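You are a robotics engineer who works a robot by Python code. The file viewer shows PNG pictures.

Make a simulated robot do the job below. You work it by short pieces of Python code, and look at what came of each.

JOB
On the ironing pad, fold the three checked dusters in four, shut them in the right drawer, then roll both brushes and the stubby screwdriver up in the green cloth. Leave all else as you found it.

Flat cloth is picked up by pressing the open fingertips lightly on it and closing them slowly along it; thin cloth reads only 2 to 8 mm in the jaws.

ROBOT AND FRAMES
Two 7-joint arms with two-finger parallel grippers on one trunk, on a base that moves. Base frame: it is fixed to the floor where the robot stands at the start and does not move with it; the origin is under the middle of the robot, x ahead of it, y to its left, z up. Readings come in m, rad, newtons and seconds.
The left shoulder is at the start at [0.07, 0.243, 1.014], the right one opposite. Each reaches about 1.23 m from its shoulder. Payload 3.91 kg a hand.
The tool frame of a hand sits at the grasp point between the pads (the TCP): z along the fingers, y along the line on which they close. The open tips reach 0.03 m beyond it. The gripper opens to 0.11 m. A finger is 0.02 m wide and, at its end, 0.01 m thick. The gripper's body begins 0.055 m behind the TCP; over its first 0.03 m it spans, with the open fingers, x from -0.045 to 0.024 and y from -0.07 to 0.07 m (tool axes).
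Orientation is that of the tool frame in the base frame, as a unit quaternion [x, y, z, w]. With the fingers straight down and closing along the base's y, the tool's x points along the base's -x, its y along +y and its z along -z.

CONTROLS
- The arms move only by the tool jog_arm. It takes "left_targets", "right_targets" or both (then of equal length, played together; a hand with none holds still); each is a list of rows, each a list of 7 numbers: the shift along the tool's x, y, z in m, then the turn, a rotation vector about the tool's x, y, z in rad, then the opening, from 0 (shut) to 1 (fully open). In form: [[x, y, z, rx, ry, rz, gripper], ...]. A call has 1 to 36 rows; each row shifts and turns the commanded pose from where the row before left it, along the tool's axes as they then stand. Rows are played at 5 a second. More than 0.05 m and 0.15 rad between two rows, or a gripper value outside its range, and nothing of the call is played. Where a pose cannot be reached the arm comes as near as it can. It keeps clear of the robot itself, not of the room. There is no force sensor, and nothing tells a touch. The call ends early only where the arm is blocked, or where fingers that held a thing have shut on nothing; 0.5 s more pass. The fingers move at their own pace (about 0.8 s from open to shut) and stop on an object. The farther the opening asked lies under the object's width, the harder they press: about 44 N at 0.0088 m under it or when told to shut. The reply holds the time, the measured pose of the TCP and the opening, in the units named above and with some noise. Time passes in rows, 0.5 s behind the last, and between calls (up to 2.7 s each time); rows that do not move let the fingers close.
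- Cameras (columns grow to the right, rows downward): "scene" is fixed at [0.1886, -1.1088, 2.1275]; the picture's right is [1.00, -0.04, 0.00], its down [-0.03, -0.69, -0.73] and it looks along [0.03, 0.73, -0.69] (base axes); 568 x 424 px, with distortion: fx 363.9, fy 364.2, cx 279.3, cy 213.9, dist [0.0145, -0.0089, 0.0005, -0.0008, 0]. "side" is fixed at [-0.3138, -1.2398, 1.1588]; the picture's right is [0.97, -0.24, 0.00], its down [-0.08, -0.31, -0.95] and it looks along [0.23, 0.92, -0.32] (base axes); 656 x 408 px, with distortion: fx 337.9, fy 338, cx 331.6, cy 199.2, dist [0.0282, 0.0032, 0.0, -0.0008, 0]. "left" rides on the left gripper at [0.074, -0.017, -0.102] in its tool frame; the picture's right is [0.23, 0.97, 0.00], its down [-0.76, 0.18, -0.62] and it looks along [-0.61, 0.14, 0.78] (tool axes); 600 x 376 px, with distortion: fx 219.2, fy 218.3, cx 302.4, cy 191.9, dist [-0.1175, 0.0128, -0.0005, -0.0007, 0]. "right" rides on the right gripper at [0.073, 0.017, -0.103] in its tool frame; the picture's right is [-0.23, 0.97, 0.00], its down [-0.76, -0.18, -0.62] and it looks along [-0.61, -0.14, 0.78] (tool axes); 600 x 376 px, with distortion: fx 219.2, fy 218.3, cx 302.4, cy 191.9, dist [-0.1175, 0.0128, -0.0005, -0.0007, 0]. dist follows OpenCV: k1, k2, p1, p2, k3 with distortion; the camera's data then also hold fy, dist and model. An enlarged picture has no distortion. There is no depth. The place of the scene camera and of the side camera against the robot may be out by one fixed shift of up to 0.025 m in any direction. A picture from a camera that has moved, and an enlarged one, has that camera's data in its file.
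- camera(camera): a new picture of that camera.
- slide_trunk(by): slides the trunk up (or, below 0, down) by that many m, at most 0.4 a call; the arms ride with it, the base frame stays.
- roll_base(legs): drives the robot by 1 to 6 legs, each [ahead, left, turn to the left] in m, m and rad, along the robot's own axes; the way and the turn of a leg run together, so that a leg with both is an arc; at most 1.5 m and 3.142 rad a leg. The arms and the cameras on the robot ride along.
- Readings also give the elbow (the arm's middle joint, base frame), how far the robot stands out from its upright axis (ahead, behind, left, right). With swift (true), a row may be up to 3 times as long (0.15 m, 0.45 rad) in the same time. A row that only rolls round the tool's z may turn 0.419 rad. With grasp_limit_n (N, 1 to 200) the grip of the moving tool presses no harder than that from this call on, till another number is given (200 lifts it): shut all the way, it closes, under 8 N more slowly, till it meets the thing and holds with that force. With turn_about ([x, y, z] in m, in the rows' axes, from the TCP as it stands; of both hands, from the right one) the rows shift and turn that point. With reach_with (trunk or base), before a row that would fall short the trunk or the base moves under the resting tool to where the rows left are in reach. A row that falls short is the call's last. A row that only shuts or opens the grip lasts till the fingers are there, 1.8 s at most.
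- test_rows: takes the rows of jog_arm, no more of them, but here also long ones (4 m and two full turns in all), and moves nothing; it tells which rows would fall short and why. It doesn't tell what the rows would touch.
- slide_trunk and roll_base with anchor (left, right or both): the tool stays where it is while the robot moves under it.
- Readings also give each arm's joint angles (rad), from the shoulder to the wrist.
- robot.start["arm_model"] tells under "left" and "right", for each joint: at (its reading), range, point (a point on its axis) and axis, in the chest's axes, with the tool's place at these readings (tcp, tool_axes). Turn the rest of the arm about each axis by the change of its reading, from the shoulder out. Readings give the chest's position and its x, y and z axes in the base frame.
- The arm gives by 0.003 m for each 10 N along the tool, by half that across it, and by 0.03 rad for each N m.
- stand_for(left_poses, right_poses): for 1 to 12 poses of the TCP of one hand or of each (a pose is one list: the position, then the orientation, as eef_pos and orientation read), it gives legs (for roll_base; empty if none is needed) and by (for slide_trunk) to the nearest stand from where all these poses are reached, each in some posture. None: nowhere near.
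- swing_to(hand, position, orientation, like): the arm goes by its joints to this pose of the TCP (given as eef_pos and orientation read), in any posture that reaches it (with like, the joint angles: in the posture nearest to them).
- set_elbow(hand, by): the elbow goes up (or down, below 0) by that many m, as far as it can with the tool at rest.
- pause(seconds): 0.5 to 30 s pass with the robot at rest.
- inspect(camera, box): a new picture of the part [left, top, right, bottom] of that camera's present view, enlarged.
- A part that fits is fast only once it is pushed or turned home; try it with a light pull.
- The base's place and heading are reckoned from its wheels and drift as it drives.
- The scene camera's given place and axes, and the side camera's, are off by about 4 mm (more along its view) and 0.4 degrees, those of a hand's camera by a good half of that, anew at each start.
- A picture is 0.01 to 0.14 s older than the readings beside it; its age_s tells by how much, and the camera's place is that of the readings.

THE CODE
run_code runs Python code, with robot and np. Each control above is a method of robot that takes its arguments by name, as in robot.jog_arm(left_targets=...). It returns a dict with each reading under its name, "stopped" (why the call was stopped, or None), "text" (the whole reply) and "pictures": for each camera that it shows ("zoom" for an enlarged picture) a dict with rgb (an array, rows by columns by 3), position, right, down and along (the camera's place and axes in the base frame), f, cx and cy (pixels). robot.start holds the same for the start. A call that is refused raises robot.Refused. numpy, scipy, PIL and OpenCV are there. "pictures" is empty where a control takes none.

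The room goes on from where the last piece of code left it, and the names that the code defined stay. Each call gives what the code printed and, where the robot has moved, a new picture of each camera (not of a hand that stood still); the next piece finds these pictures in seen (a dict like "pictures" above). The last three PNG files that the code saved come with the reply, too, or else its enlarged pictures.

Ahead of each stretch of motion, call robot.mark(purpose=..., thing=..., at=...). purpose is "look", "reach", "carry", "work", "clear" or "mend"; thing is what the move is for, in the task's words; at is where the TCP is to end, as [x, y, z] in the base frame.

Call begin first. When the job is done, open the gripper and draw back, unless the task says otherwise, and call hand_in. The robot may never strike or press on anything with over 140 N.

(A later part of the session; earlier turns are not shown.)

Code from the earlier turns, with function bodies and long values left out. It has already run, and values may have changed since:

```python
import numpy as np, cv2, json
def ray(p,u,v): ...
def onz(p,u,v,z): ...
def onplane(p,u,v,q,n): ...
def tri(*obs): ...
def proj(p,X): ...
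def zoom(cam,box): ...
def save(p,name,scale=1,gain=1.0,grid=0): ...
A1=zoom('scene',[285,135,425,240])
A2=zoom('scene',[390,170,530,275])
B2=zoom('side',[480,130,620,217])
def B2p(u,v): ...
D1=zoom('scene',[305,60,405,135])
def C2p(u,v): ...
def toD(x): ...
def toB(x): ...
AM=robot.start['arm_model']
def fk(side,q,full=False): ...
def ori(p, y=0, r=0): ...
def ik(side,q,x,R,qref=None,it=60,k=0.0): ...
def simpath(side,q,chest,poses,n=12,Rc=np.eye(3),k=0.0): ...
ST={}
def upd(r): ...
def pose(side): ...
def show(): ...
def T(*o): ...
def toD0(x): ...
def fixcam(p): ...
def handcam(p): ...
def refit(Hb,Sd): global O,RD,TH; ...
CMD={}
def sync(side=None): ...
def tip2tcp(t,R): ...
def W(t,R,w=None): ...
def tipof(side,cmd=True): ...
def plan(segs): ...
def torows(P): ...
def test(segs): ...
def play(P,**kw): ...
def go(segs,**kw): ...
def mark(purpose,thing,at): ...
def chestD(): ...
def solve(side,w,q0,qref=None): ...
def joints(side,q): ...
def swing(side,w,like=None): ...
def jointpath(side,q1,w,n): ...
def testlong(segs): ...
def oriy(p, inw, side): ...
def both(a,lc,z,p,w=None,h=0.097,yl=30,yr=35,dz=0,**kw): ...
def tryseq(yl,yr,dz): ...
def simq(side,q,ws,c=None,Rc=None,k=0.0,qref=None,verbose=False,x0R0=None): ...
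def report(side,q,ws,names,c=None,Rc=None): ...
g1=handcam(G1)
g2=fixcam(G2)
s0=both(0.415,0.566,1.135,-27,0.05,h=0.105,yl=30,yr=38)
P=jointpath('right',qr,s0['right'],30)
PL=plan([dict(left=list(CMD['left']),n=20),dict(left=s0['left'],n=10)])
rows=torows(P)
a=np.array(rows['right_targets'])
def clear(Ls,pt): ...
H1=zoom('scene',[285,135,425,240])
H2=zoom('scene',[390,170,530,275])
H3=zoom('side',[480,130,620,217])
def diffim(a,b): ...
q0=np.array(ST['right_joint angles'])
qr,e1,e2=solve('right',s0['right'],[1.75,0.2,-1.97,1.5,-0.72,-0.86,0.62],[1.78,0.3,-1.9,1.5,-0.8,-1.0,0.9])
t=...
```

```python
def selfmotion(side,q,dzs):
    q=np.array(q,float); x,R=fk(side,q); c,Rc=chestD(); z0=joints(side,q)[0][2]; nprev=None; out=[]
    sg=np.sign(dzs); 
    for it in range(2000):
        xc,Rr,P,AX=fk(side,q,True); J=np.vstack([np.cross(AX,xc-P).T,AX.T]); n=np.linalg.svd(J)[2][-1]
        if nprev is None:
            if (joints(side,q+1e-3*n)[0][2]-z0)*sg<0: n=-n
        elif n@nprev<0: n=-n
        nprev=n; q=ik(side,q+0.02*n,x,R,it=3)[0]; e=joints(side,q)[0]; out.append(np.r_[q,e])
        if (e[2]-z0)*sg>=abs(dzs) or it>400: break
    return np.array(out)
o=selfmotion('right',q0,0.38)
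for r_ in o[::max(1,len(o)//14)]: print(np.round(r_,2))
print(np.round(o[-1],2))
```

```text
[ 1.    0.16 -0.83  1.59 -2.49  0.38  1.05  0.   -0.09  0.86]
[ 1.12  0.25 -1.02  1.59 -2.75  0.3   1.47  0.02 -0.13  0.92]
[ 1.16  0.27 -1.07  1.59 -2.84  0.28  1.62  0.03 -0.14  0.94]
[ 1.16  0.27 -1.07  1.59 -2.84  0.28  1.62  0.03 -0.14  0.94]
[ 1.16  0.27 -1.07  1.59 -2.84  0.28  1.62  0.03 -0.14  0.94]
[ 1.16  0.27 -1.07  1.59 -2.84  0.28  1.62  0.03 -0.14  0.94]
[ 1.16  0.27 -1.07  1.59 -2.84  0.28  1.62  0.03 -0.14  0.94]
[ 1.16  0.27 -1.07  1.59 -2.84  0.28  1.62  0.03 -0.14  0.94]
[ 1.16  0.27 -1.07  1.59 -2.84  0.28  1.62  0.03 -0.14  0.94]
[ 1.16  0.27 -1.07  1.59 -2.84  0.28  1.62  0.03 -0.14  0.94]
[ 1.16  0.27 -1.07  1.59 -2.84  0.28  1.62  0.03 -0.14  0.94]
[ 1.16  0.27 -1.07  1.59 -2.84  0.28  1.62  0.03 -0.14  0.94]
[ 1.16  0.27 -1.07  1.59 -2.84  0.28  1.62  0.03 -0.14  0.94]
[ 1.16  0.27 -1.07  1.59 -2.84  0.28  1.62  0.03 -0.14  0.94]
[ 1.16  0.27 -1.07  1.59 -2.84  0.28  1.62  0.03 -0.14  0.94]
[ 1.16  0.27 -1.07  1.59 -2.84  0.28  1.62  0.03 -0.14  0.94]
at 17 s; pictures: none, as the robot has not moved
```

```python
wm=W([0.41,0.42,1.175],oriy(-22,36,'right'))
qr,e1,e2=solve('right',wm,[1.75,0.2,-1.97,1.5,-0.72,-0.86,0.62],[1.78,0.3,-1.9,1.5,-0.8,-1.0,0.9]); print(qr)
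mn=9
for t in np.linspace(0,1,11):
    e,w,x,R=joints('right',q0+(qr-q0)*t); cc=clear([[x,R,0]],[0.26,0.486,0.98]); mn=min(mn,cc); print(np.round(e,2),np.round(w,2),np.round(x+0.03*R[:,2],3),np.round(R[:,2],2),'cap %.3f'%cc)
if mn>0.05:
    mark('mend','red checked duster',wm[0]); r=swing('right',wm,qr); show()
```

```text
[ 1.8895  0.2576 -2.0458  1.5955 -0.549  -0.8725  0.6607]
[ 0.   -0.09  0.86] [0.26 0.28 1.1 ] [0.385 0.449 1.132] [0.59 0.79 0.16] cap 0.137
[ 0.02 -0.09  0.9 ] [0.24 0.31 1.11] [0.339 0.5   1.16 ] [0.45 0.87 0.22] cap 0.108
[ 0.04 -0.09  0.94] [0.23 0.34 1.12] [0.299 0.537 1.178] [0.33 0.91 0.26] cap 0.093
[ 0.05 -0.09  0.98] [0.21 0.36 1.12] [0.269 0.561 1.188] [0.25 0.92 0.3 ] cap 0.091
[ 0.06 -0.1   1.03] [0.21 0.37 1.12] [0.253 0.574 1.193] [0.22 0.92 0.32] cap 0.092
[ 0.07 -0.1   1.07] [0.2  0.38 1.12] [0.25  0.578 1.192] [0.22 0.91 0.34] cap 0.093
[ 0.07 -0.11  1.11] [0.2  0.38 1.11] [0.262 0.572 1.189] [0.27 0.9  0.35] cap 0.090
[ 0.07 -0.11  1.16] [0.21 0.37 1.11] [0.287 0.556 1.183] [0.36 0.86 0.35] cap 0.084
[ 0.07 -0.12  1.2 ] [0.22 0.35 1.1 ] [0.323 0.526 1.178] [0.48 0.81 0.34] cap 0.082
[ 0.06 -0.13  1.24] [0.23 0.32 1.1 ] [0.365 0.481 1.174] [0.62 0.72 0.32] cap 0.098
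[ 0.05 -0.13  1.28] [0.25 0.29 1.11] [0.41  0.42  1.175] [0.75 0.59 0.3 ] cap 0.139
l tcp [0.3832 0.6739 1.1281] z [ 0.85 -0.31  0.42] x [0.28 0.95 0.14] w 0.0499 elb [-0.23  0.93  1.18] q [ 1.81  1.16 -2.03  1.71 -1.29 -0.7   1.17]
r tcp [0.3865 0.4028 1.1662] z [0.75 0.59 0.3 ] x [ 0.54 -0.81  0.22] w 0.053 elb [ 0.04 -0.14  1.3 ] q [ 1.93  0.25 -2.07  1.62 -0.53 -0.9   0.67]
t 22.1 chest [-0.5267  0.2097  1.1327] head 0.7091817634480623
at 22 s; pictures: scene, right, side
```

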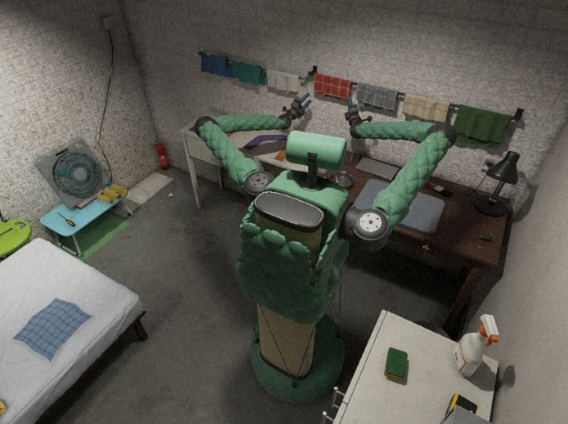

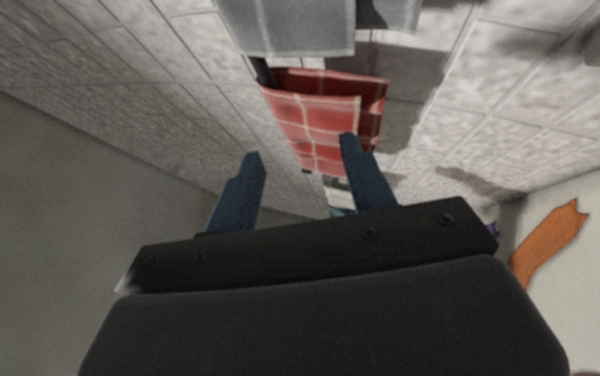

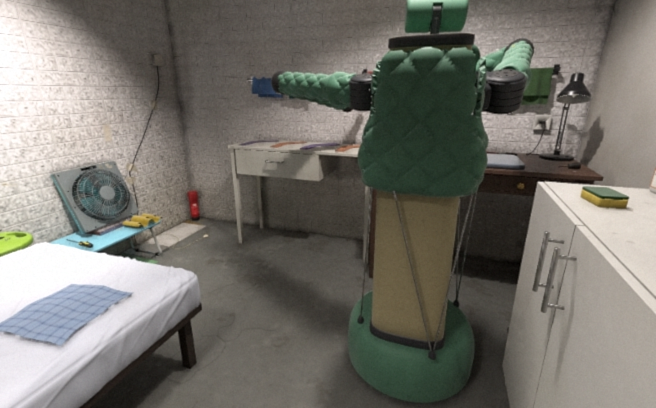

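```python
def dseq(k):
    return [('grasp',both(0.49,0.566,1.16,-28,**k)),('up',both(0.40,0.566,1.38,-15,**k)),('mid',both(0.28,0.3,1.25,15,**k)),('hang',both(0.15,0.05,1.05,55,**k)),('lay',both(0.3,0.05,0.88,65,**k)),('fold',both(0.08,0.05,0.785,55,**k))]
for yl,yr in ((0,0),(10,10),(15,15)):
    seq=dseq(dict(yl=yl,yr=yr)); print(yl,yr); testlong([g for n,g in seq])
seq=dseq(dict(yl=10,yr=10))
for s in('left','right'): report(s,ST[s+'_joint angles'],[g[s] for n,g in seq],[n for n,g in seq])
G3=zoom('right',[230,0,430,200]); save(G3,'g3.png',2,1.2,50)
G4=zoom('left',[200,30,400,230]); save(G4,'g4.png',2,1.2,50)
```

```text
0 0
every row is in reach
10 10
every row is in reach
15 15
every row is in reach
l grasp  [ 1.76  0.99 -1.99  1.51 -1.1  -0.78  1.09] lim j3 0.55 cam 0.47 min|j6| 0.72 err 0.000 elb [-0.15  0.89  1.18] minl 0.89 wr [0.3  0.7  1.06]
l up     [ 2.31  1.1  -2.18  1.74 -0.29 -0.42  0.51] lim j3 0.39 cam 0.30 min|j6| 0.42 err 0.000 elb [-0.26  0.92  1.3 ] minl 0.90 wr [0.19 0.7  1.32]
l mid    [ 2.6   0.73 -2.46  2.14  0.55 -0.73  0.34] lim j3 0.10 cam 0.15 min|j6| 0.45 err 0.000 elb [-0.23  0.8   1.48] minl 0.80 wr [0.07 0.44 1.31]
l hang   [ 2.47  0.23 -2.32  2.13  1.38 -0.69  0.3 ] lim j3 0.11 cam 0.13 min|j6| 0.69 err 0.000 elb [-0.12  0.56  1.53] minl 0.56 wr [0.03 0.19 1.23]
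l lay    [ 2.11  0.17 -2.41  1.74  1.56 -0.57 -0.06] lim j3 0.16 cam 0.21 min|j6| 0.57 err 0.000 elb [0.01 0.52 1.39] minl 0.52 wr [0.21 0.19 1.08]
l fold   [ 2.    0.15 -2.38  2.22  0.69 -0.95  0.84] lim j3 0.11 cam 0.10 min|j6| 0.55 err 0.000 elb [0.03 0.51 1.33] minl 0.51 wr [-0.04  0.19  0.96]
r grasp  [ 1.76 -0.02 -2.02  1.22 -0.36 -1.23  0.54] lim j2 0.38 cam -0.08 min|j6| 0.97 err 0.000 elb [0.07 0.02 1.22] minl -0.11 wr [0.3  0.43 1.06]
r up     [ 2.04  0.09 -1.82  1.46  0.15 -1.17  0.22] lim j2 0.40 cam -0.30 min|j6| 1.17 err 0.000 elb [ 0.02 -0.04  1.37] minl -0.04 wr [0.19 0.43 1.32]
r mid    [ 2.09  0.63 -1.81  2.07  0.63 -1.17  0.08] lim j4 0.44 cam -0.33 min|j6| 1.17 err 0.000 elb [-0.06 -0.32  1.36] minl -0.32 wr [0.07 0.16 1.31]
r hang   [ 2.11  1.15 -1.97  2.28  1.3  -1.09 -0.4 ] lim j4 0.23 cam -0.28 min|j6| 1.07 err 0.000 elb [-0.24 -0.51  1.25] minl -0.51 wr [ 0.03 -0.09  1.23]
r lay    [ 1.85  0.92 -2.05  1.87  1.37 -0.88 -0.56] lim j4 0.27 cam -0.18 min|j6| 0.88 err 0.000 elb [-0.12 -0.44  1.22] minl -0.50 wr [ 0.21 -0.09  1.08]
r fold   [ 1.69  1.17 -2.14  2.38  0.61 -0.93 -0.05] lim j4 0.13 cam -0.05 min|j6| 0.87 err 0.000 elb [-0.22 -0.52  1.14] minl -0.52 wr [-0.04 -0.09  0.96]
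at 22 s; pictures: scene, side, g3.png, g4.png
```

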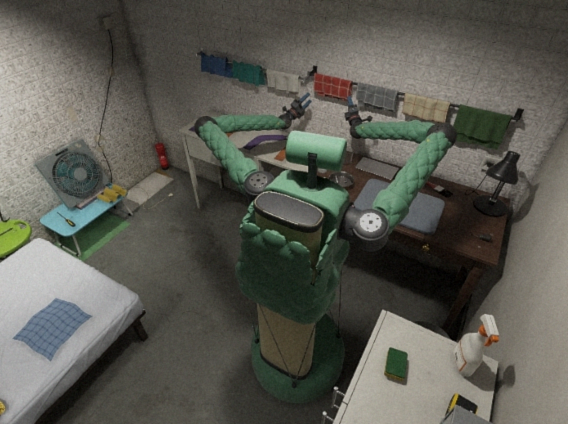

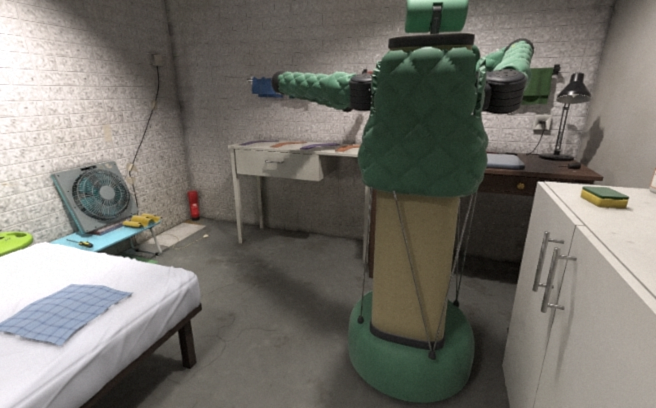

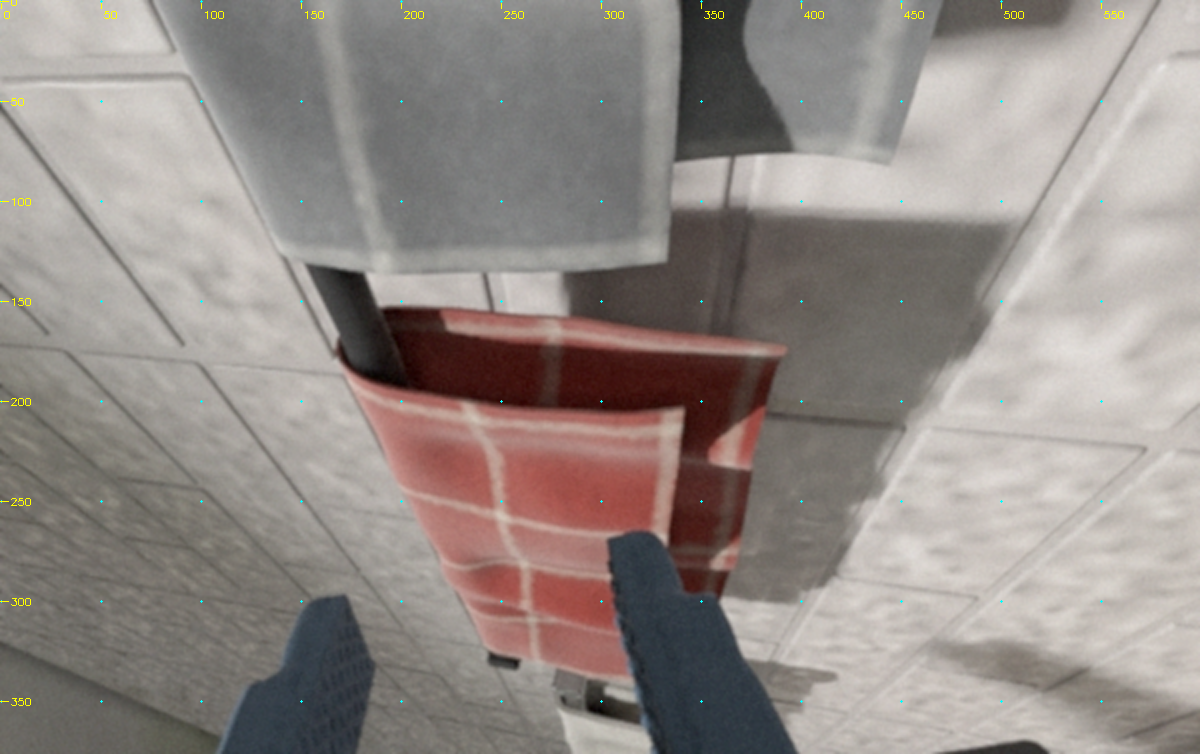

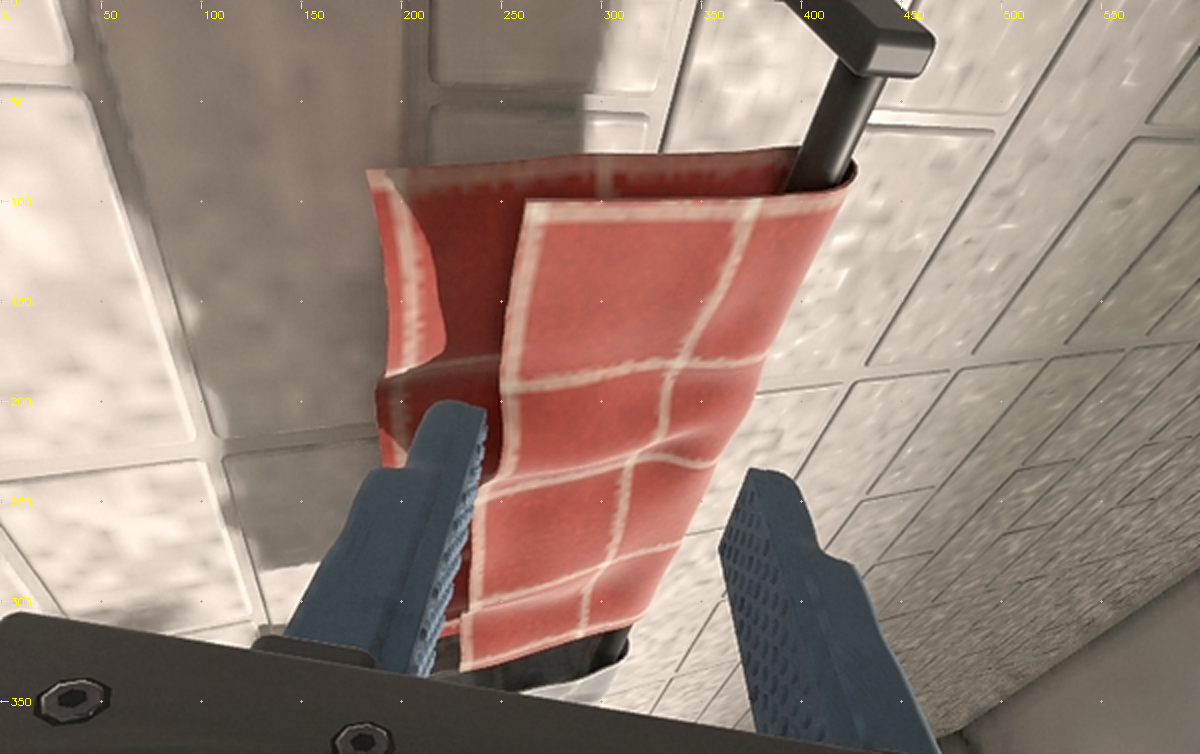

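```python
g3=handcam(G3); g4=handcam(G4); d1=fixcam(D1)
print('front R',tri((g3,341,203.5),(g4,229,335)),tri((g3,341,203.5),(d1,249,223)))
print('cross3',tri((g3,250,258),(g4,302,282)),tri((g3,250,258),(d1,194,150)))
print('cross2',tri((g3,262,283),(g4,315,228)),tri((g4,315,228),(d1,149,135)))
print('cross1',tri((g3,266,307),(g4,337,182)),tri((g4,337,182),(d1,103,126)))
print('front L',tri((g4,263,99),(g1,247.5,182)),tri((g4,263,99),(d1,50,173)))
print('hem1',tri((g4,256,192),(d1,103,178)))
print('back R',tri((g3,393,173),(d1,254,234)))
print('back L',tri((g4,183,85),(g1,179,177)),tri((g4,183,85),(g2,388,245)))
print('grey front L',tri((g3,333,131),(d1,289,222)),'back L',tri((g3,444,82),(d1,296,253)))
```

```text
front R (array([0.4884, 0.4494, 1.1452]), [0.0014, 0.0014]) (array([0.4847, 0.4487, 1.1442]), [0.0031, 0.0031])
cross3 (array([0.4879, 0.5168, 1.2078]), [0.0018, 0.0018]) (array([0.4853, 0.5185, 1.2072]), [0.0031, 0.0031])
cross2 (array([0.4967, 0.5751, 1.2088]), [0.0016, 0.0016]) (array([0.4955, 0.5766, 1.2052]), [0.0011, 0.0011])
cross1 (array([0.4926, 0.6221, 1.2105]), [0.0012, 0.0012]) (array([0.4887, 0.6262, 1.2058]), [0.0002, 0.0002])
front L (array([0.4849, 0.6828, 1.1468]), [0.0001, 0.0001]) (array([0.4833, 0.6823, 1.1449]), [0.002, 0.002])
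hem1 (array([0.4898, 0.6224, 1.1505]), [0.0019, 0.0019])
back R (array([0.5073, 0.4495, 1.1215]), [0.0024, 0.0024])
back L (array([0.5115, 0.6741, 1.1168]), [0.0, 0.0]) (array([0.5121, 0.6725, 1.1154]), [0.0019, 0.0019])
grey front L (array([0.4883, 0.4077, 1.1523]), [0.0019, 0.0019]) back L (array([0.5051, 0.4001, 1.1129]), [0.0023, 0.0023])
at 22 s; pictures: none, as the robot has not moved
```

```python
def both(a,lc,z,p,w=None,h=0.0985,yl=12,yr=12,dz=0,**kw):
    return dict(left=W([a,lc+h,z-dz],oriy(p,yl,'left'),w),right=W([a,lc-h,z-dz],oriy(p,yr,'right'),w),**kw)
def check(segs,obst=(),verbose=True):
    # simulate the joints along the rows: nearness to limits and to the straight wrist, elbow's lowest and rightmost place
    P=plan(segs) if isinstance(segs,list) else segs; c,Rc=chestD(); ok=True
    for s,L in P.items():
        q=np.array(ST[s+'_joint angles']); d=CMD[s][0]-joints(s,q)[2]
        Q=np.vstack(simq(s,q,[[w[0]-d,w[1]] for w in L])); rg=np.array(AM[s]['range'])
        marg=np.minimum(Q[:,:7]-rg[:,0],rg[:,1]-Q[:,:7]).min(0); E=np.array([joints(s,qq)[0] for qq in Q[:,:7]])
        cl=[round(clear(L,o),3) for o in obst]
        if verbose: print(s[0],'rows',len(L),'lim j%d %.2f'%(marg.argmin()+1,marg.min()),'min|j6| %.2f'%np.abs(Q[:,5]).min(),'err %.3f'%Q[:,7].max(),'elb minz %.2f minl %.2f'%(E[:,2].min(),E[:,1].min()),'end',np.round(Q[-1,:7],2),np.round(E[-1],2),'clear',cl)
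        ok&= marg.min()>0.06 and np.abs(Q[:,5]).min()>0.25 and E[:,1].min()>-0.525 and all(v>0.025 for v in cl)
    return ok
CAP=[0.26,0.486,0.98]
segs=[both(0.445,0.5655,1.153,-28,0.05,v=0.025,vr=0.1),both(0.488,0.5655,1.158,-28,v=0.012),both(0.497,0.5655,1.176,-28,v=0.008)]
if check(segs,[CAP]):
    mark('reach','red checked duster',segs[-1]['left'][0]); go(segs); show()
    def hz(box_l=[200,60,400,240],box_r=[200,60,400,240],g=1.2):
        a=zoom('left',box_l); b=zoom('right',box_r); save(np.vstack([a['rgb'],b['rgb']]),'hz.png',1.5,g,50); return handcam(a),handcam(b)
    hz()
```

```text
l rows 12 lim j3 0.54 min|j6| 0.71 err 0.000 elb minz 1.17 minl 0.89 end [ 1.8   1.   -1.99  1.51 -1.14 -0.73  1.13] [-0.16  0.89  1.19] clear [np.float64(0.175)]
r rows 12 lim j2 0.40 min|j6| 0.94 err 0.000 elb minz 1.23 minl -0.12 end [ 1.8   0.   -2.02  1.25 -0.35 -1.2   0.54] [0.07 0.   1.24] clear [np.float64(0.019)]
at 22 s; pictures: none, as the robot has not moved
```

```python
def clear(Ls,pt):
    m=9
    for x,R,g in Ls:
        d=R.T@(np.array(pt)-x)
        for lo,hi in (([-0.01,-0.065,-0.055],[0.01,0.065,0.03]),([-0.045,-0.07,-0.12],[0.03,0.07,-0.055]),([-0.07,-0.035,-0.15],[0.0,0.035,-0.075]),([0.04,-0.04,-0.14],[0.1,0.04,-0.08])):
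            m=min(m,np.linalg.norm(d-np.clip(d,lo,hi)))
        m=min(m,np.linalg.norm(d-[0,0,np.clip(d[2],-0.19,-0.13)])-0.046)
    return float(m)
def hz(box_l=[200,60,400,240],box_r=[200,60,400,240],g=1.2):
    a=zoom('left',box_l); b=zoom('right',box_r); save(np.vstack([a['rgb'],b['rgb']]),'hz.png',1.5,g,50); return handcam(a),handcam(b)
if check(segs,[CAP]):
    mark('reach','red checked duster',segs[-1]['left'][0]); go(segs); show(); hz()
```

```text
l rows 12 lim j3 0.54 min|j6| 0.71 err 0.000 elb minz 1.17 minl 0.89 end [ 1.8   1.   -1.99  1.51 -1.14 -0.73  1.13] [-0.16  0.89  1.19] clear [0.16]
r rows 12 lim j2 0.40 min|j6| 0.94 err 0.000 elb minz 1.23 minl -0.12 end [ 1.8   0.   -2.02  1.25 -0.35 -1.2   0.54] [0.07 0.   1.24] clear [0.051]
l tcp [0.471  0.6708 1.1633] z [ 0.86 -0.21  0.46] x [0.19 0.98 0.1 ] w 0.0499 elb [-0.16  0.89  1.19] q [ 1.79  1.01 -1.98  1.51 -1.15 -0.72  1.13]
r tcp [0.4709 0.4611 1.1623] z [0.86 0.21 0.46] x [ 0.18 -0.98  0.1 ] w 0.05 elb [ 0.06 -0.    1.24] q [ 1.79  0.   -2.02  1.25 -0.36 -1.2   0.54]
t 25.0 chest [-0.5255  0.2108  1.1319] head 0.6518859839349799
at 25 s; pictures: scene, right, left, side, hz.png
```

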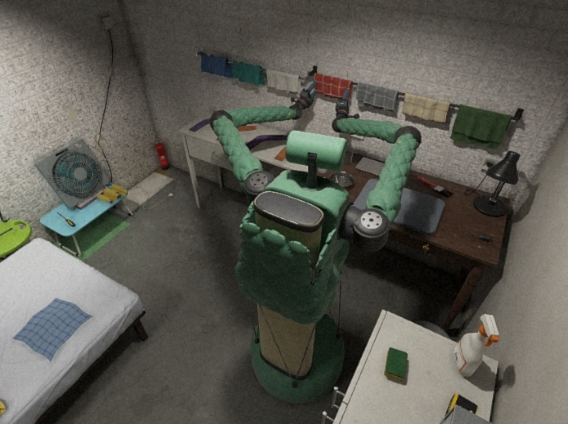

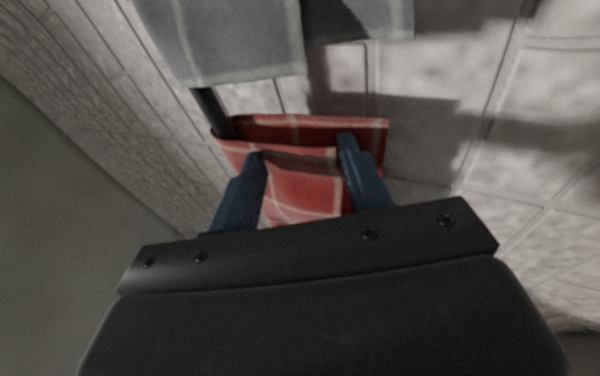

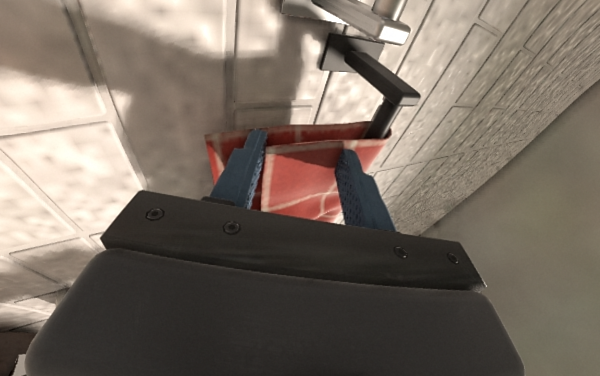

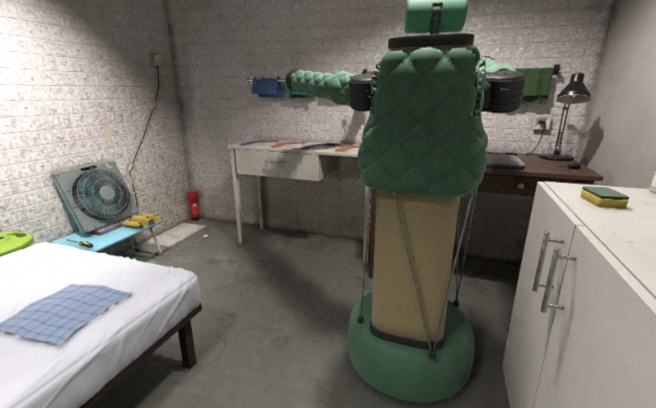

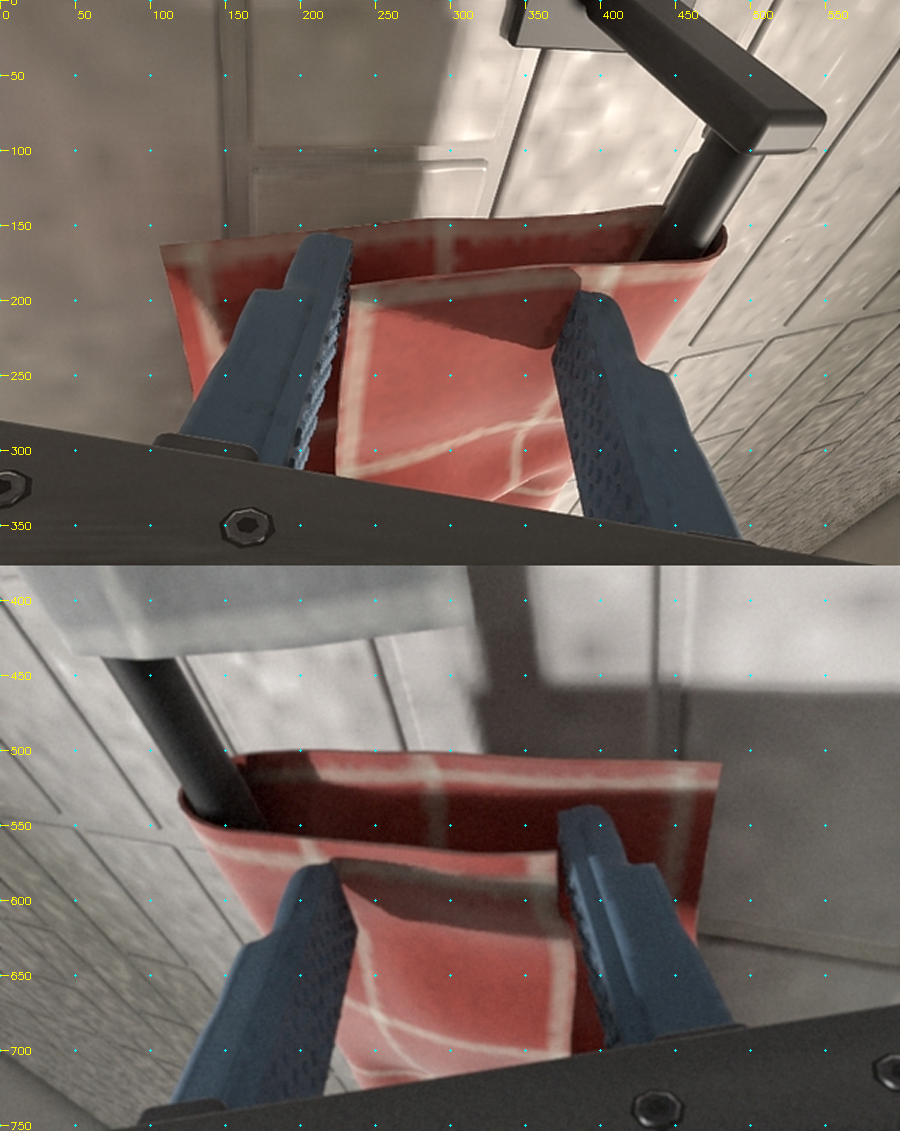

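```python
mark('reach','red checked duster',both(0.501,0.5655,1.171,-28)['left'][0])
go([both(0.501,0.5655,1.171,-28,0.0,n=4),both(0.501,0.5655,1.171,-28,0.0,n=1)]); show(); hl,hr=hz()
```

```text
l tcp [0.4744 0.6704 1.1576] z [ 0.86 -0.21  0.46] x [0.19 0.98 0.1 ] w 0.0019 elb [-0.16  0.89  1.19] q [ 1.8   1.   -2.    1.5  -1.16 -0.74  1.15]
r tcp [0.475  0.4611 1.1575] z [0.86 0.21 0.46] x [ 0.18 -0.98  0.1 ] w 0.0019 elb [0.07 0.   1.23] q [ 1.78  0.   -2.02  1.24 -0.37 -1.2   0.55]
t 27.3 chest [-0.5254  0.2107  1.1321] head 0.7091817634480623
at 27 s; pictures: scene, right, left, side, hz.png
```

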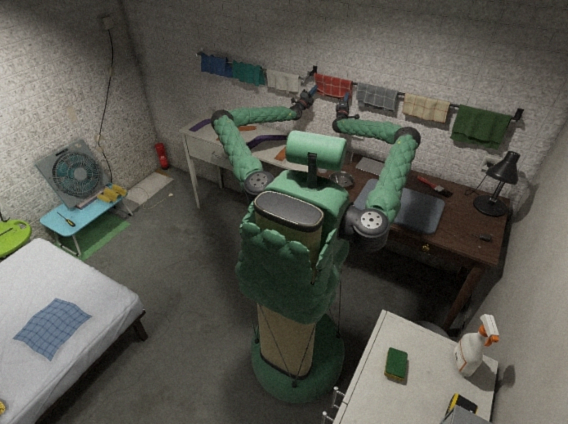

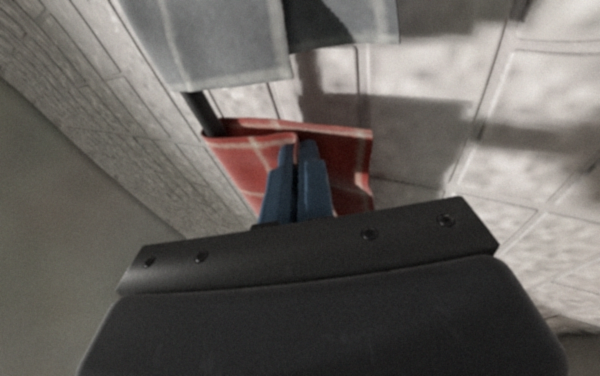

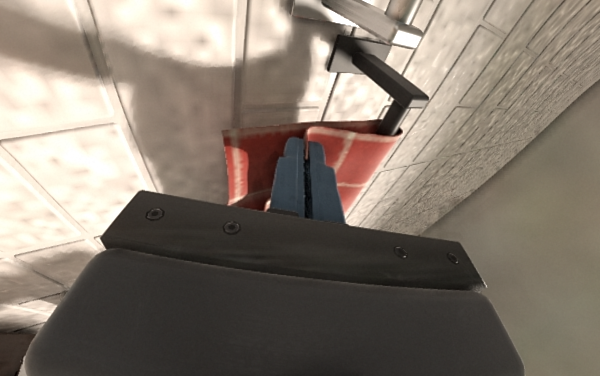

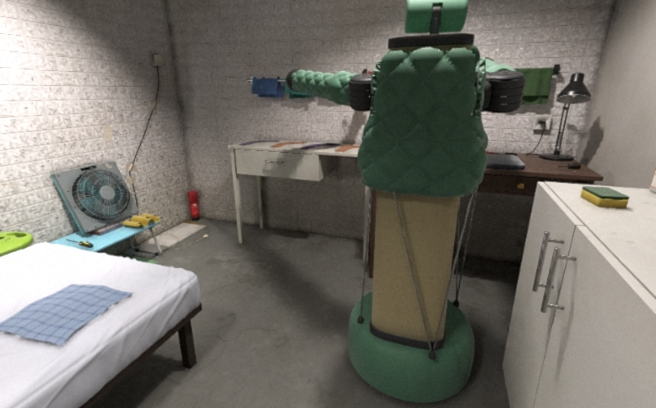

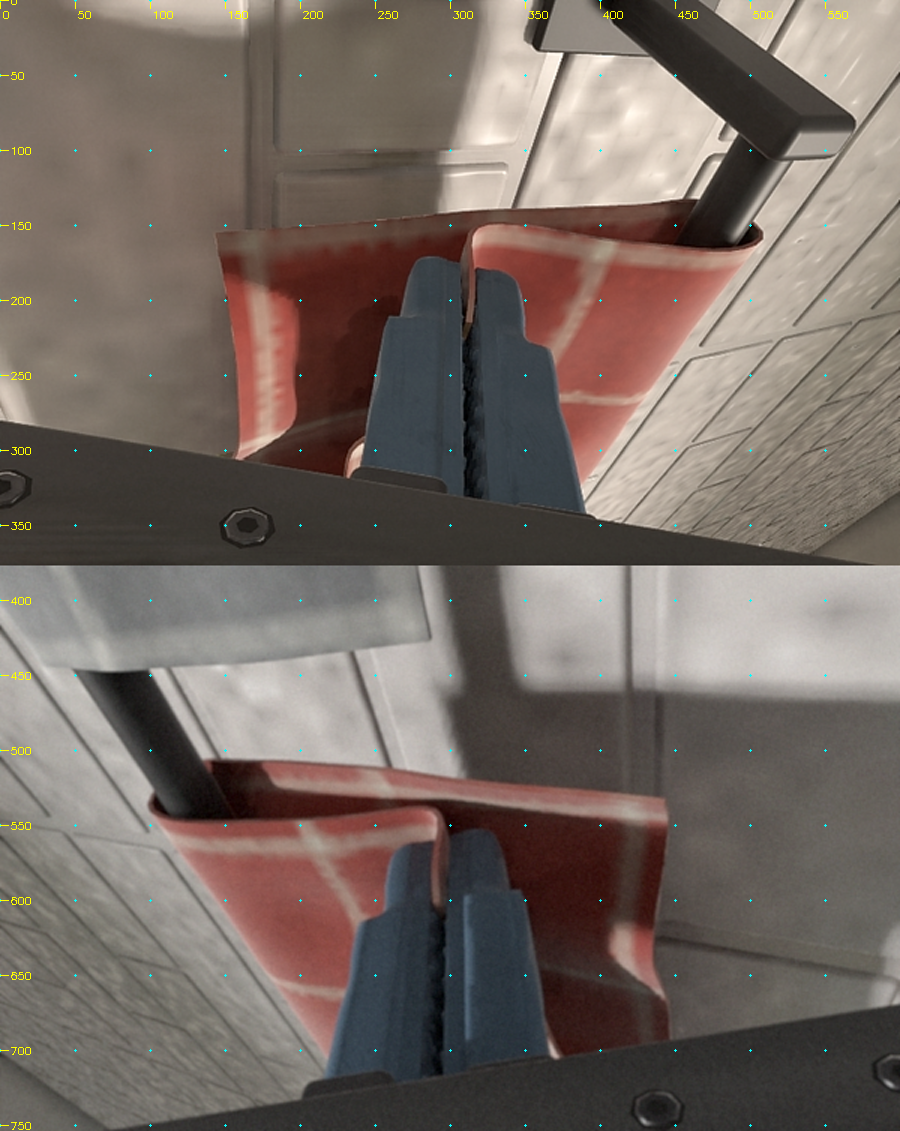

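```python
c,Rc=chestD()
for dz in (0,0.15,0.25):
  for lc,a0 in ((0.065,0.19),(-0.12,0.19),(0.0,0.04)):
    c2=c+[0,0,dz]; print('--- dz',dz,'lc',lc,'a0',a0)
    seq=[('up',both(0.33,0.5655,1.42,5)),('mid',both(0.28,0.25,1.26,35)),('hang',both(a0,lc,1.0,55)),('lay',both(a0+0.13,lc,0.88,60)),('fold',both(a0+0.02,lc,0.785,55))]
    for s in('left','right'):
        out=simq(s,ST[s+'_joint angles'],[g[s] for n,g in seq],c2,Rc); Q=np.vstack(out); rg=np.array(AM[s]['range'])
        marg=np.minimum(Q[:,:7]-rg[:,0],rg[:,1]-Q[:,:7]).min(0); E=np.array([Rc@fk(s,qq,True)[2][3]+c2 for qq in Q[:,:7]])
        print(s[0],'lim j%d %.2f'%(marg.argmin()+1,marg.min()),'min|j6| %.2f'%np.abs(Q[:,5]).min(),'err %.3f'%Q[:,7].max(),'minl %.2f'%E[:,1].min(),np.round(Q[-1,:7],2),np.round(E[-1],2))
```

```text
--- dz 0 lc 0.065 a0 0.19
l lim j3 0.02 min|j6| 0.26 err 0.056 minl 0.55 [ 1.95  0.26 -2.37  1.99  0.76 -0.76  0.57] [0.03 0.57 1.3 ]
r lim j4 0.30 min|j6| 0.82 err 0.000 minl -0.50 [ 1.62  1.05 -1.99  2.11  0.8  -0.82 -0.22] [-0.16 -0.48  1.13]
--- dz 0 lc -0.12 a0 0.19
l lim j3 0.02 min|j6| 0.26 err 0.056 minl 0.37 [ 1.97 -0.11 -2.34  1.76  0.98 -0.73  0.63] [0.04 0.37 1.32]
r lim j4 0.37 min|j6| 0.64 err 0.000 minl -0.56 [ 1.68  1.31 -2.05  2.01  1.07 -0.64 -0.69] [-0.29 -0.54  1.14]
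--- dz 0 lc 0.0 a0 0.04
l lim j3 0.02 min|j6| 0.26 err 0.056 minl 0.48 [ 1.97  0.09 -2.32  2.21  0.71 -0.99  0.87] [0.04 0.48 1.32]
r lim j4 0.02 min|j6| 0.85 err 0.007 minl -0.56 [ 1.64  1.34 -2.09  2.4   0.66 -0.85 -0.23] [-0.3  -0.55  1.13]
--- dz 0.15 lc 0.065 a0 0.19
l lim j3 0.02 min|j6| 0.34 err 0.018 minl 0.53 [ 1.68  0.25 -2.37  1.85  0.53 -0.81  0.62] [0.06 0.57 1.31]
r lim j4 0.31 min|j6| 0.66 err 0.000 minl -0.49 [ 1.42  0.96 -2.05  1.97  0.51 -0.7  -0.04] [-0.13 -0.45  1.22]
--- dz 0.15 lc -0.12 a0 0.19
l lim j3 0.02 min|j6| 0.34 err 0.018 minl 0.38 [ 1.68 -0.09 -2.35  1.62  0.75 -0.81  0.65] [0.07 0.38 1.31]
r lim j4 0.33 min|j6| 0.45 err 0.000 minl -0.55 [ 1.48  1.2  -2.12  1.87  0.74 -0.45 -0.41] [-0.23 -0.52  1.25]
--- dz 0.15 lc 0.0 a0 0.04
l lim j3 0.02 min|j6| 0.34 err 0.018 minl 0.48 [ 1.66  0.1  -2.37  2.06  0.48 -1.08  0.85] [0.07 0.48 1.3 ]
r lim j4 0.03 min|j6| 0.71 err 0.000 minl -0.56 [ 1.39  1.21 -2.14  2.23  0.28 -0.73  0.03] [-0.25 -0.53  1.23]
--- dz 0.25 lc 0.065 a0 0.19
l lim j3 0.02 min|j6| 0.39 err 0.000 minl 0.51 [ 1.52  0.22 -2.39  1.72  0.41 -0.79  0.66] [0.06 0.55 1.33]
r lim j4 0.35 min|j6| 0.52 err 0.000 minl -0.47 [ 1.28  0.88 -2.06  1.83  0.34 -0.63  0.09] [-0.11 -0.43  1.26]
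--- dz 0.25 lc -0.12 a0 0.19
l lim j3 0.02 min|j6| 0.39 err 0.000 minl 0.37 [ 1.51 -0.11 -2.39  1.49  0.64 -0.79  0.67] [0.07 0.37 1.32]
r lim j3 0.21 min|j6| 0.32 err 0.000 minl -0.54 [ 1.28  1.11 -2.05  1.73  0.51 -0.36 -0.22] [-0.21 -0.5   1.29]
--- dz 0.25 lc 0.0 a0 0.04
l lim j3 0.02 min|j6| 0.39 err 0.000 minl 0.48 [ 1.49  0.09 -2.41  1.92  0.36 -1.07  0.85] [0.07 0.48 1.31]
r lim j4 0.11 min|j6| 0.60 err 0.000 minl -0.55 [ 1.23  1.12 -2.13  2.08  0.07 -0.68  0.21] [-0.22 -0.5   1.28]
at 27 s; pictures: none, as the robot has not moved
```

```python
def brief(s,q,ws,c2,tag=''):
    out=simq(s,q,ws,c2,Rc); Q=np.vstack(out); rg=np.array(AM[s]['range'])
    marg=np.minimum(Q[:,:7]-rg[:,0],rg[:,1]-Q[:,:7]).min(0); E=np.array([Rc@fk(s,qq,True)[2][3]+c2 for qq in Q[:,:7]])
    print(tag.ljust(8),s[0],'lim j%d %.2f'%(marg.argmin()+1,marg.min()),'min|j6| %.2f'%np.abs(Q[:,5]).min(),'err %.3f'%Q[:,7].max(),'minl %.2f minz %.2f'%(E[:,1].min(),E[:,2].min()),np.round(Q[-1,:7],2),np.round(E[-1],2))
    return Q[-1,:7]
for dz,el,er in ((0.25,0.0,-0.2),(0.25,-0.1,-0.3)):
  c2=c+[0,0,dz]; print('==== ',dz,el,er)
  for s,de in(('left',el),('right',er)):
    q=np.array(ST[s+'_joint angles'])
    q=brief(s,q,[both(0.36,0.5655,1.20+dz,-5)[s],both(0.28,0.35,1.28,25)[s]],c2,'up')
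    if de: q=selfmotion(s,q,de)[-1,:7]; print('   after elbow',np.round(q,2))
    for i,(lr,lc,a0) in enumerate(((None,-0.075,0.19),(0.29,0.07,0.19),(0.02,0.05,0.04))):
        if lr is not None:
            q=brief(s,q,[both(0.25,lr/2,1.0,15)[s],both(0.445,lr,1.153,-28)[s],both(0.5,lr,1.17,-28)[s]],c2,'grasp%d'%i)
            q=brief(s,q,[both(0.36,lr,1.44,-5)[s],both(0.28,(lr+lc)/2,1.25,30)[s]],c2,'up%d'%i)
        q=brief(s,q,[both(a0,lc,1.0,55)[s],both(a0+0.13,lc,0.88,60)[s],both(a0+0.02,lc,0.785,55)[s]],c2,'fold%d'%i)
        if s=='left': q=brief(s,q,[W([a0+0.06,lc+0.1,0.78],ori(90,0,0)),W([a0+0.06,lc-0.1,0.78],ori(90,0,0))],c2,'2nd%d'%i)
```

```text
====  0.25 0.0 -0.2
up       l lim j3 0.08 min|j6| 0.43 err 0.000 minl 0.85 minz 1.44 [ 2.3   0.87 -2.49  2.17  0.31 -0.71  0.38] [-0.18  0.85  1.6 ]
fold0    l lim j3 0.09 min|j6| 0.62 err 0.000 minl 0.42 minz 1.31 [ 1.49 -0.   -2.34  1.56  0.57 -0.82  0.63] [0.07 0.43 1.31]
2nd0     l lim j2 0.02 min|j6| 0.84 err 0.053 minl 0.22 minz 1.18 [ 1.17 -0.38 -1.86  0.51  1.48 -1.2   1.01] [-0.02  0.22  1.18]
grasp1   l lim j3 0.02 min|j6| 1.20 err 0.003 minl 0.25 minz 1.19 [ 1.73  0.4  -2.53  1.42 -0.71 -1.39  1.11] [0.04 0.65 1.43]
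up1      l lim j3 0.02 min|j6| 0.78 err 0.000 minl 0.64 minz 1.46 [ 2.32  0.39 -2.55  2.12  0.4  -0.78  0.77] [-0.07  0.64  1.71]
fold1    l lim j3 0.02 min|j6| 0.45 err 0.004 minl 0.49 minz 1.34 [ 1.56  0.19 -2.45  1.72  0.39 -0.76  0.73] [0.07 0.54 1.34]
2nd1     l lim j3 0.13 min|j6| 0.78 err 0.000 minl 0.36 minz 1.23 [ 1.32 -0.11 -2.02  1.02  1.57 -1.09  1.18] [0.05 0.36 1.23]
grasp2   l lim j3 0.02 min|j6| 1.09 err 0.003 minl 0.35 minz 1.25 [ 1.71 -0.02 -2.54  1.26 -0.37 -1.45  1.01] [0.07 0.43 1.42]
up2      l lim j3 0.04 min|j6| 0.91 err 0.000 minl 0.44 minz 1.45 [ 2.21  0.22 -2.34  2.    0.6  -0.91  0.67] [-0.02  0.55  1.68]
fold2    l lim j3 0.08 min|j6| 0.74 err 0.000 minl 0.51 minz 1.33 [ 1.53  0.13 -2.48  1.97  0.3  -1.04  0.92] [0.07 0.51 1.33]
2nd2     l lim j3 0.10 min|j6| 1.04 err 0.000 minl 0.40 minz 1.20 [ 1.26 -0.03 -1.95  1.38  1.31 -1.17  1.53] [0.04 0.4  1.2 ]
up       r lim j2 0.43 min|j6| 1.17 err 0.000 minl -0.27 minz 1.50 [ 1.85  0.53 -1.91  2.07  0.48 -1.17  0.24] [ 0.01 -0.27  1.51]
   after elbow [ 1.39  0.56 -1.39  2.07  0.38 -1.35 -0.17]
fold0    r lim j4 0.33 min|j6| 0.53 err 0.000 minl -0.54 minz 1.22 [ 0.9   1.11 -1.55  1.77  0.62 -0.53 -0.49] [-0.24 -0.5   1.22]
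grasp1   r lim j4 0.46 min|j6| 0.56 err 0.000 minl -0.50 minz 1.05 [ 0.91  0.39 -1.11  1.37 -1.35 -0.73  0.46] [-0.05 -0.2   1.08]
up1      r lim j4 0.36 min|j6| 0.70 err 0.000 minl -0.40 minz 1.08 [ 1.09  0.82 -1.05  2.15  0.5  -1.25 -0.46] [-0.1  -0.4   1.22]
fold1    r lim j4 0.34 min|j6| 0.81 err 0.000 minl -0.48 minz 1.10 [ 0.64  0.9  -1.21  1.83  0.49 -0.81 -0.51] [-0.23 -0.43  1.1 ]
grasp2   r lim j4 0.48 min|j6| 0.11 err 0.000 minl -0.48 minz 0.94 [ 0.64  0.56 -0.61  1.41 -1.92 -0.38  0.96] [-0.16 -0.3   1.03]
up2      r lim j5 0.02 min|j6| 0.08 err 0.003 minl -0.29 minz 0.93 [ 0.52  0.01  0.17  2.15 -2.84  1.65  1.45] [-0.16 -0.04  0.93]
fold2    r lim j5 0.02 min|j6| 1.29 err 0.001 minl -0.07 minz 0.84 [-0.23  0.03  0.11  2.1  -2.82  1.29  1.43] [-0.55 -0.05  0.85]
====  0.25 -0.1 -0.3
up       l lim j3 0.08 min|j6| 0.43 err 0.000 minl 0.85 minz 1.44 [ 2.3   0.87 -2.49  2.17  0.31 -0.71  0.38] [-0.18  0.85  1.6 ]
   after elbow [ 2.03  1.01 -2.14  2.17  0.44 -0.8   0.06]
fold0    l lim j4 0.33 min|j6| 0.80 err 0.000 minl 0.48 minz 1.24 [ 1.34  0.11 -2.13  1.56  0.52 -0.93  0.41] [0.06 0.49 1.24]
2nd0     l lim j2 0.02 min|j6| 0.95 err 0.044 minl 0.22 minz 1.15 [ 1.1  -0.38 -1.63  0.51  1.23 -1.27  0.99] [-0.03  0.22  1.16]
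grasp1   l lim j3 0.02 min|j6| 1.29 err 0.001 minl 0.25 minz 1.16 [ 1.73  0.4  -2.53  1.42 -0.71 -1.39  1.11] [0.04 0.65 1.43]
up1      l lim j3 0.02 min|j6| 0.78 err 0.000 minl 0.64 minz 1.46 [ 2.32  0.39 -2.55  2.12  0.4  -0.78  0.77] [-0.07  0.64  1.71]
fold1    l lim j3 0.02 min|j6| 0.45 err 0.004 minl 0.49 minz 1.34 [ 1.56  0.19 -2.45  1.72  0.39 -0.76  0.73] [0.07 0.54 1.34]
2nd1     l lim j3 0.13 min|j6| 0.78 err 0.000 minl 0.36 minz 1.23 [ 1.32 -0.11 -2.02  1.02  1.57 -1.09  1.18] [0.05 0.36 1.23]
grasp2   l lim j3 0.02 min|j6| 1.09 err 0.003 minl 0.35 minz 1.25 [ 1.71 -0.02 -2.54  1.26 -0.37 -1.45  1.01] [0.07 0.43 1.42]
up2      l lim j3 0.04 min|j6| 0.91 err 0.000 minl 0.44 minz 1.45 [ 2.21  0.22 -2.34  2.    0.6  -0.91  0.67] [-0.02  0.55  1.68]
fold2    l lim j3 0.08 min|j6| 0.74 err 0.000 minl 0.51 minz 1.33 [ 1.53  0.13 -2.48  1.97  0.3  -1.04  0.92] [0.07 0.51 1.33]
2nd2     l lim j3 0.10 min|j6| 1.04 err 0.000 minl 0.40 minz 1.20 [ 1.26 -0.03 -1.95  1.38  1.31 -1.17  1.53] [0.04 0.4  1.2 ]
up       r lim j2 0.43 min|j6| 1.17 err 0.000 minl -0.27 minz 1.50 [ 1.85  0.53 -1.91  2.07  0.48 -1.17  0.24] [ 0.01 -0.27  1.51]
   after elbow [ 1.17  0.5  -1.15  2.07  0.31 -1.43 -0.37]
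fold0    r lim j4 0.33 min|j6| 0.61 err 0.000 minl -0.54 minz 1.16 [ 0.63  1.08 -1.2   1.77  0.69 -0.61 -0.68] [-0.28 -0.49  1.16]
grasp1   r lim j4 0.46 min|j6| 0.50 err 0.000 minl -0.49 minz 0.96 [ 0.72  0.26 -0.76  1.37 -1.59 -0.5   0.42] [-0.09 -0.14  1.  ]
up1      r lim j4 0.36 min|j6| 0.42 err 0.000 minl -0.35 minz 0.99 [ 0.84  0.67 -0.74  2.15  0.45 -1.36 -0.68] [-0.12 -0.35  1.11]
fold1    r lim j4 0.34 min|j6| 0.92 err 0.000 minl -0.44 minz 1.02 [ 0.37  0.79 -0.82  1.83  0.5  -0.92 -0.77] [-0.29 -0.4   1.02]
grasp2   r lim j4 0.48 min|j6| 0.02 err 0.000 minl -0.43 minz 0.91 [ 0.51  0.2  -0.07  1.41 -0.64  0.23 -0.74] [-0.17 -0.14  0.94]
up2      r lim j4 0.37 min|j6| 0.02 err 0.000 minl -0.49 minz 0.95 [ 0.92  1.05 -0.85  2.15  0.66 -1.05 -0.63] [-0.21 -0.49  1.23]
fold2    r lim j4 0.09 min|j6| 0.85 err 0.000 minl -0.53 minz 1.11 [ 0.36  1.05 -1.09  2.1   0.28 -0.85 -0.38] [-0.34 -0.48  1.11]
at 27 s; pictures: none, as the robot has not moved
```

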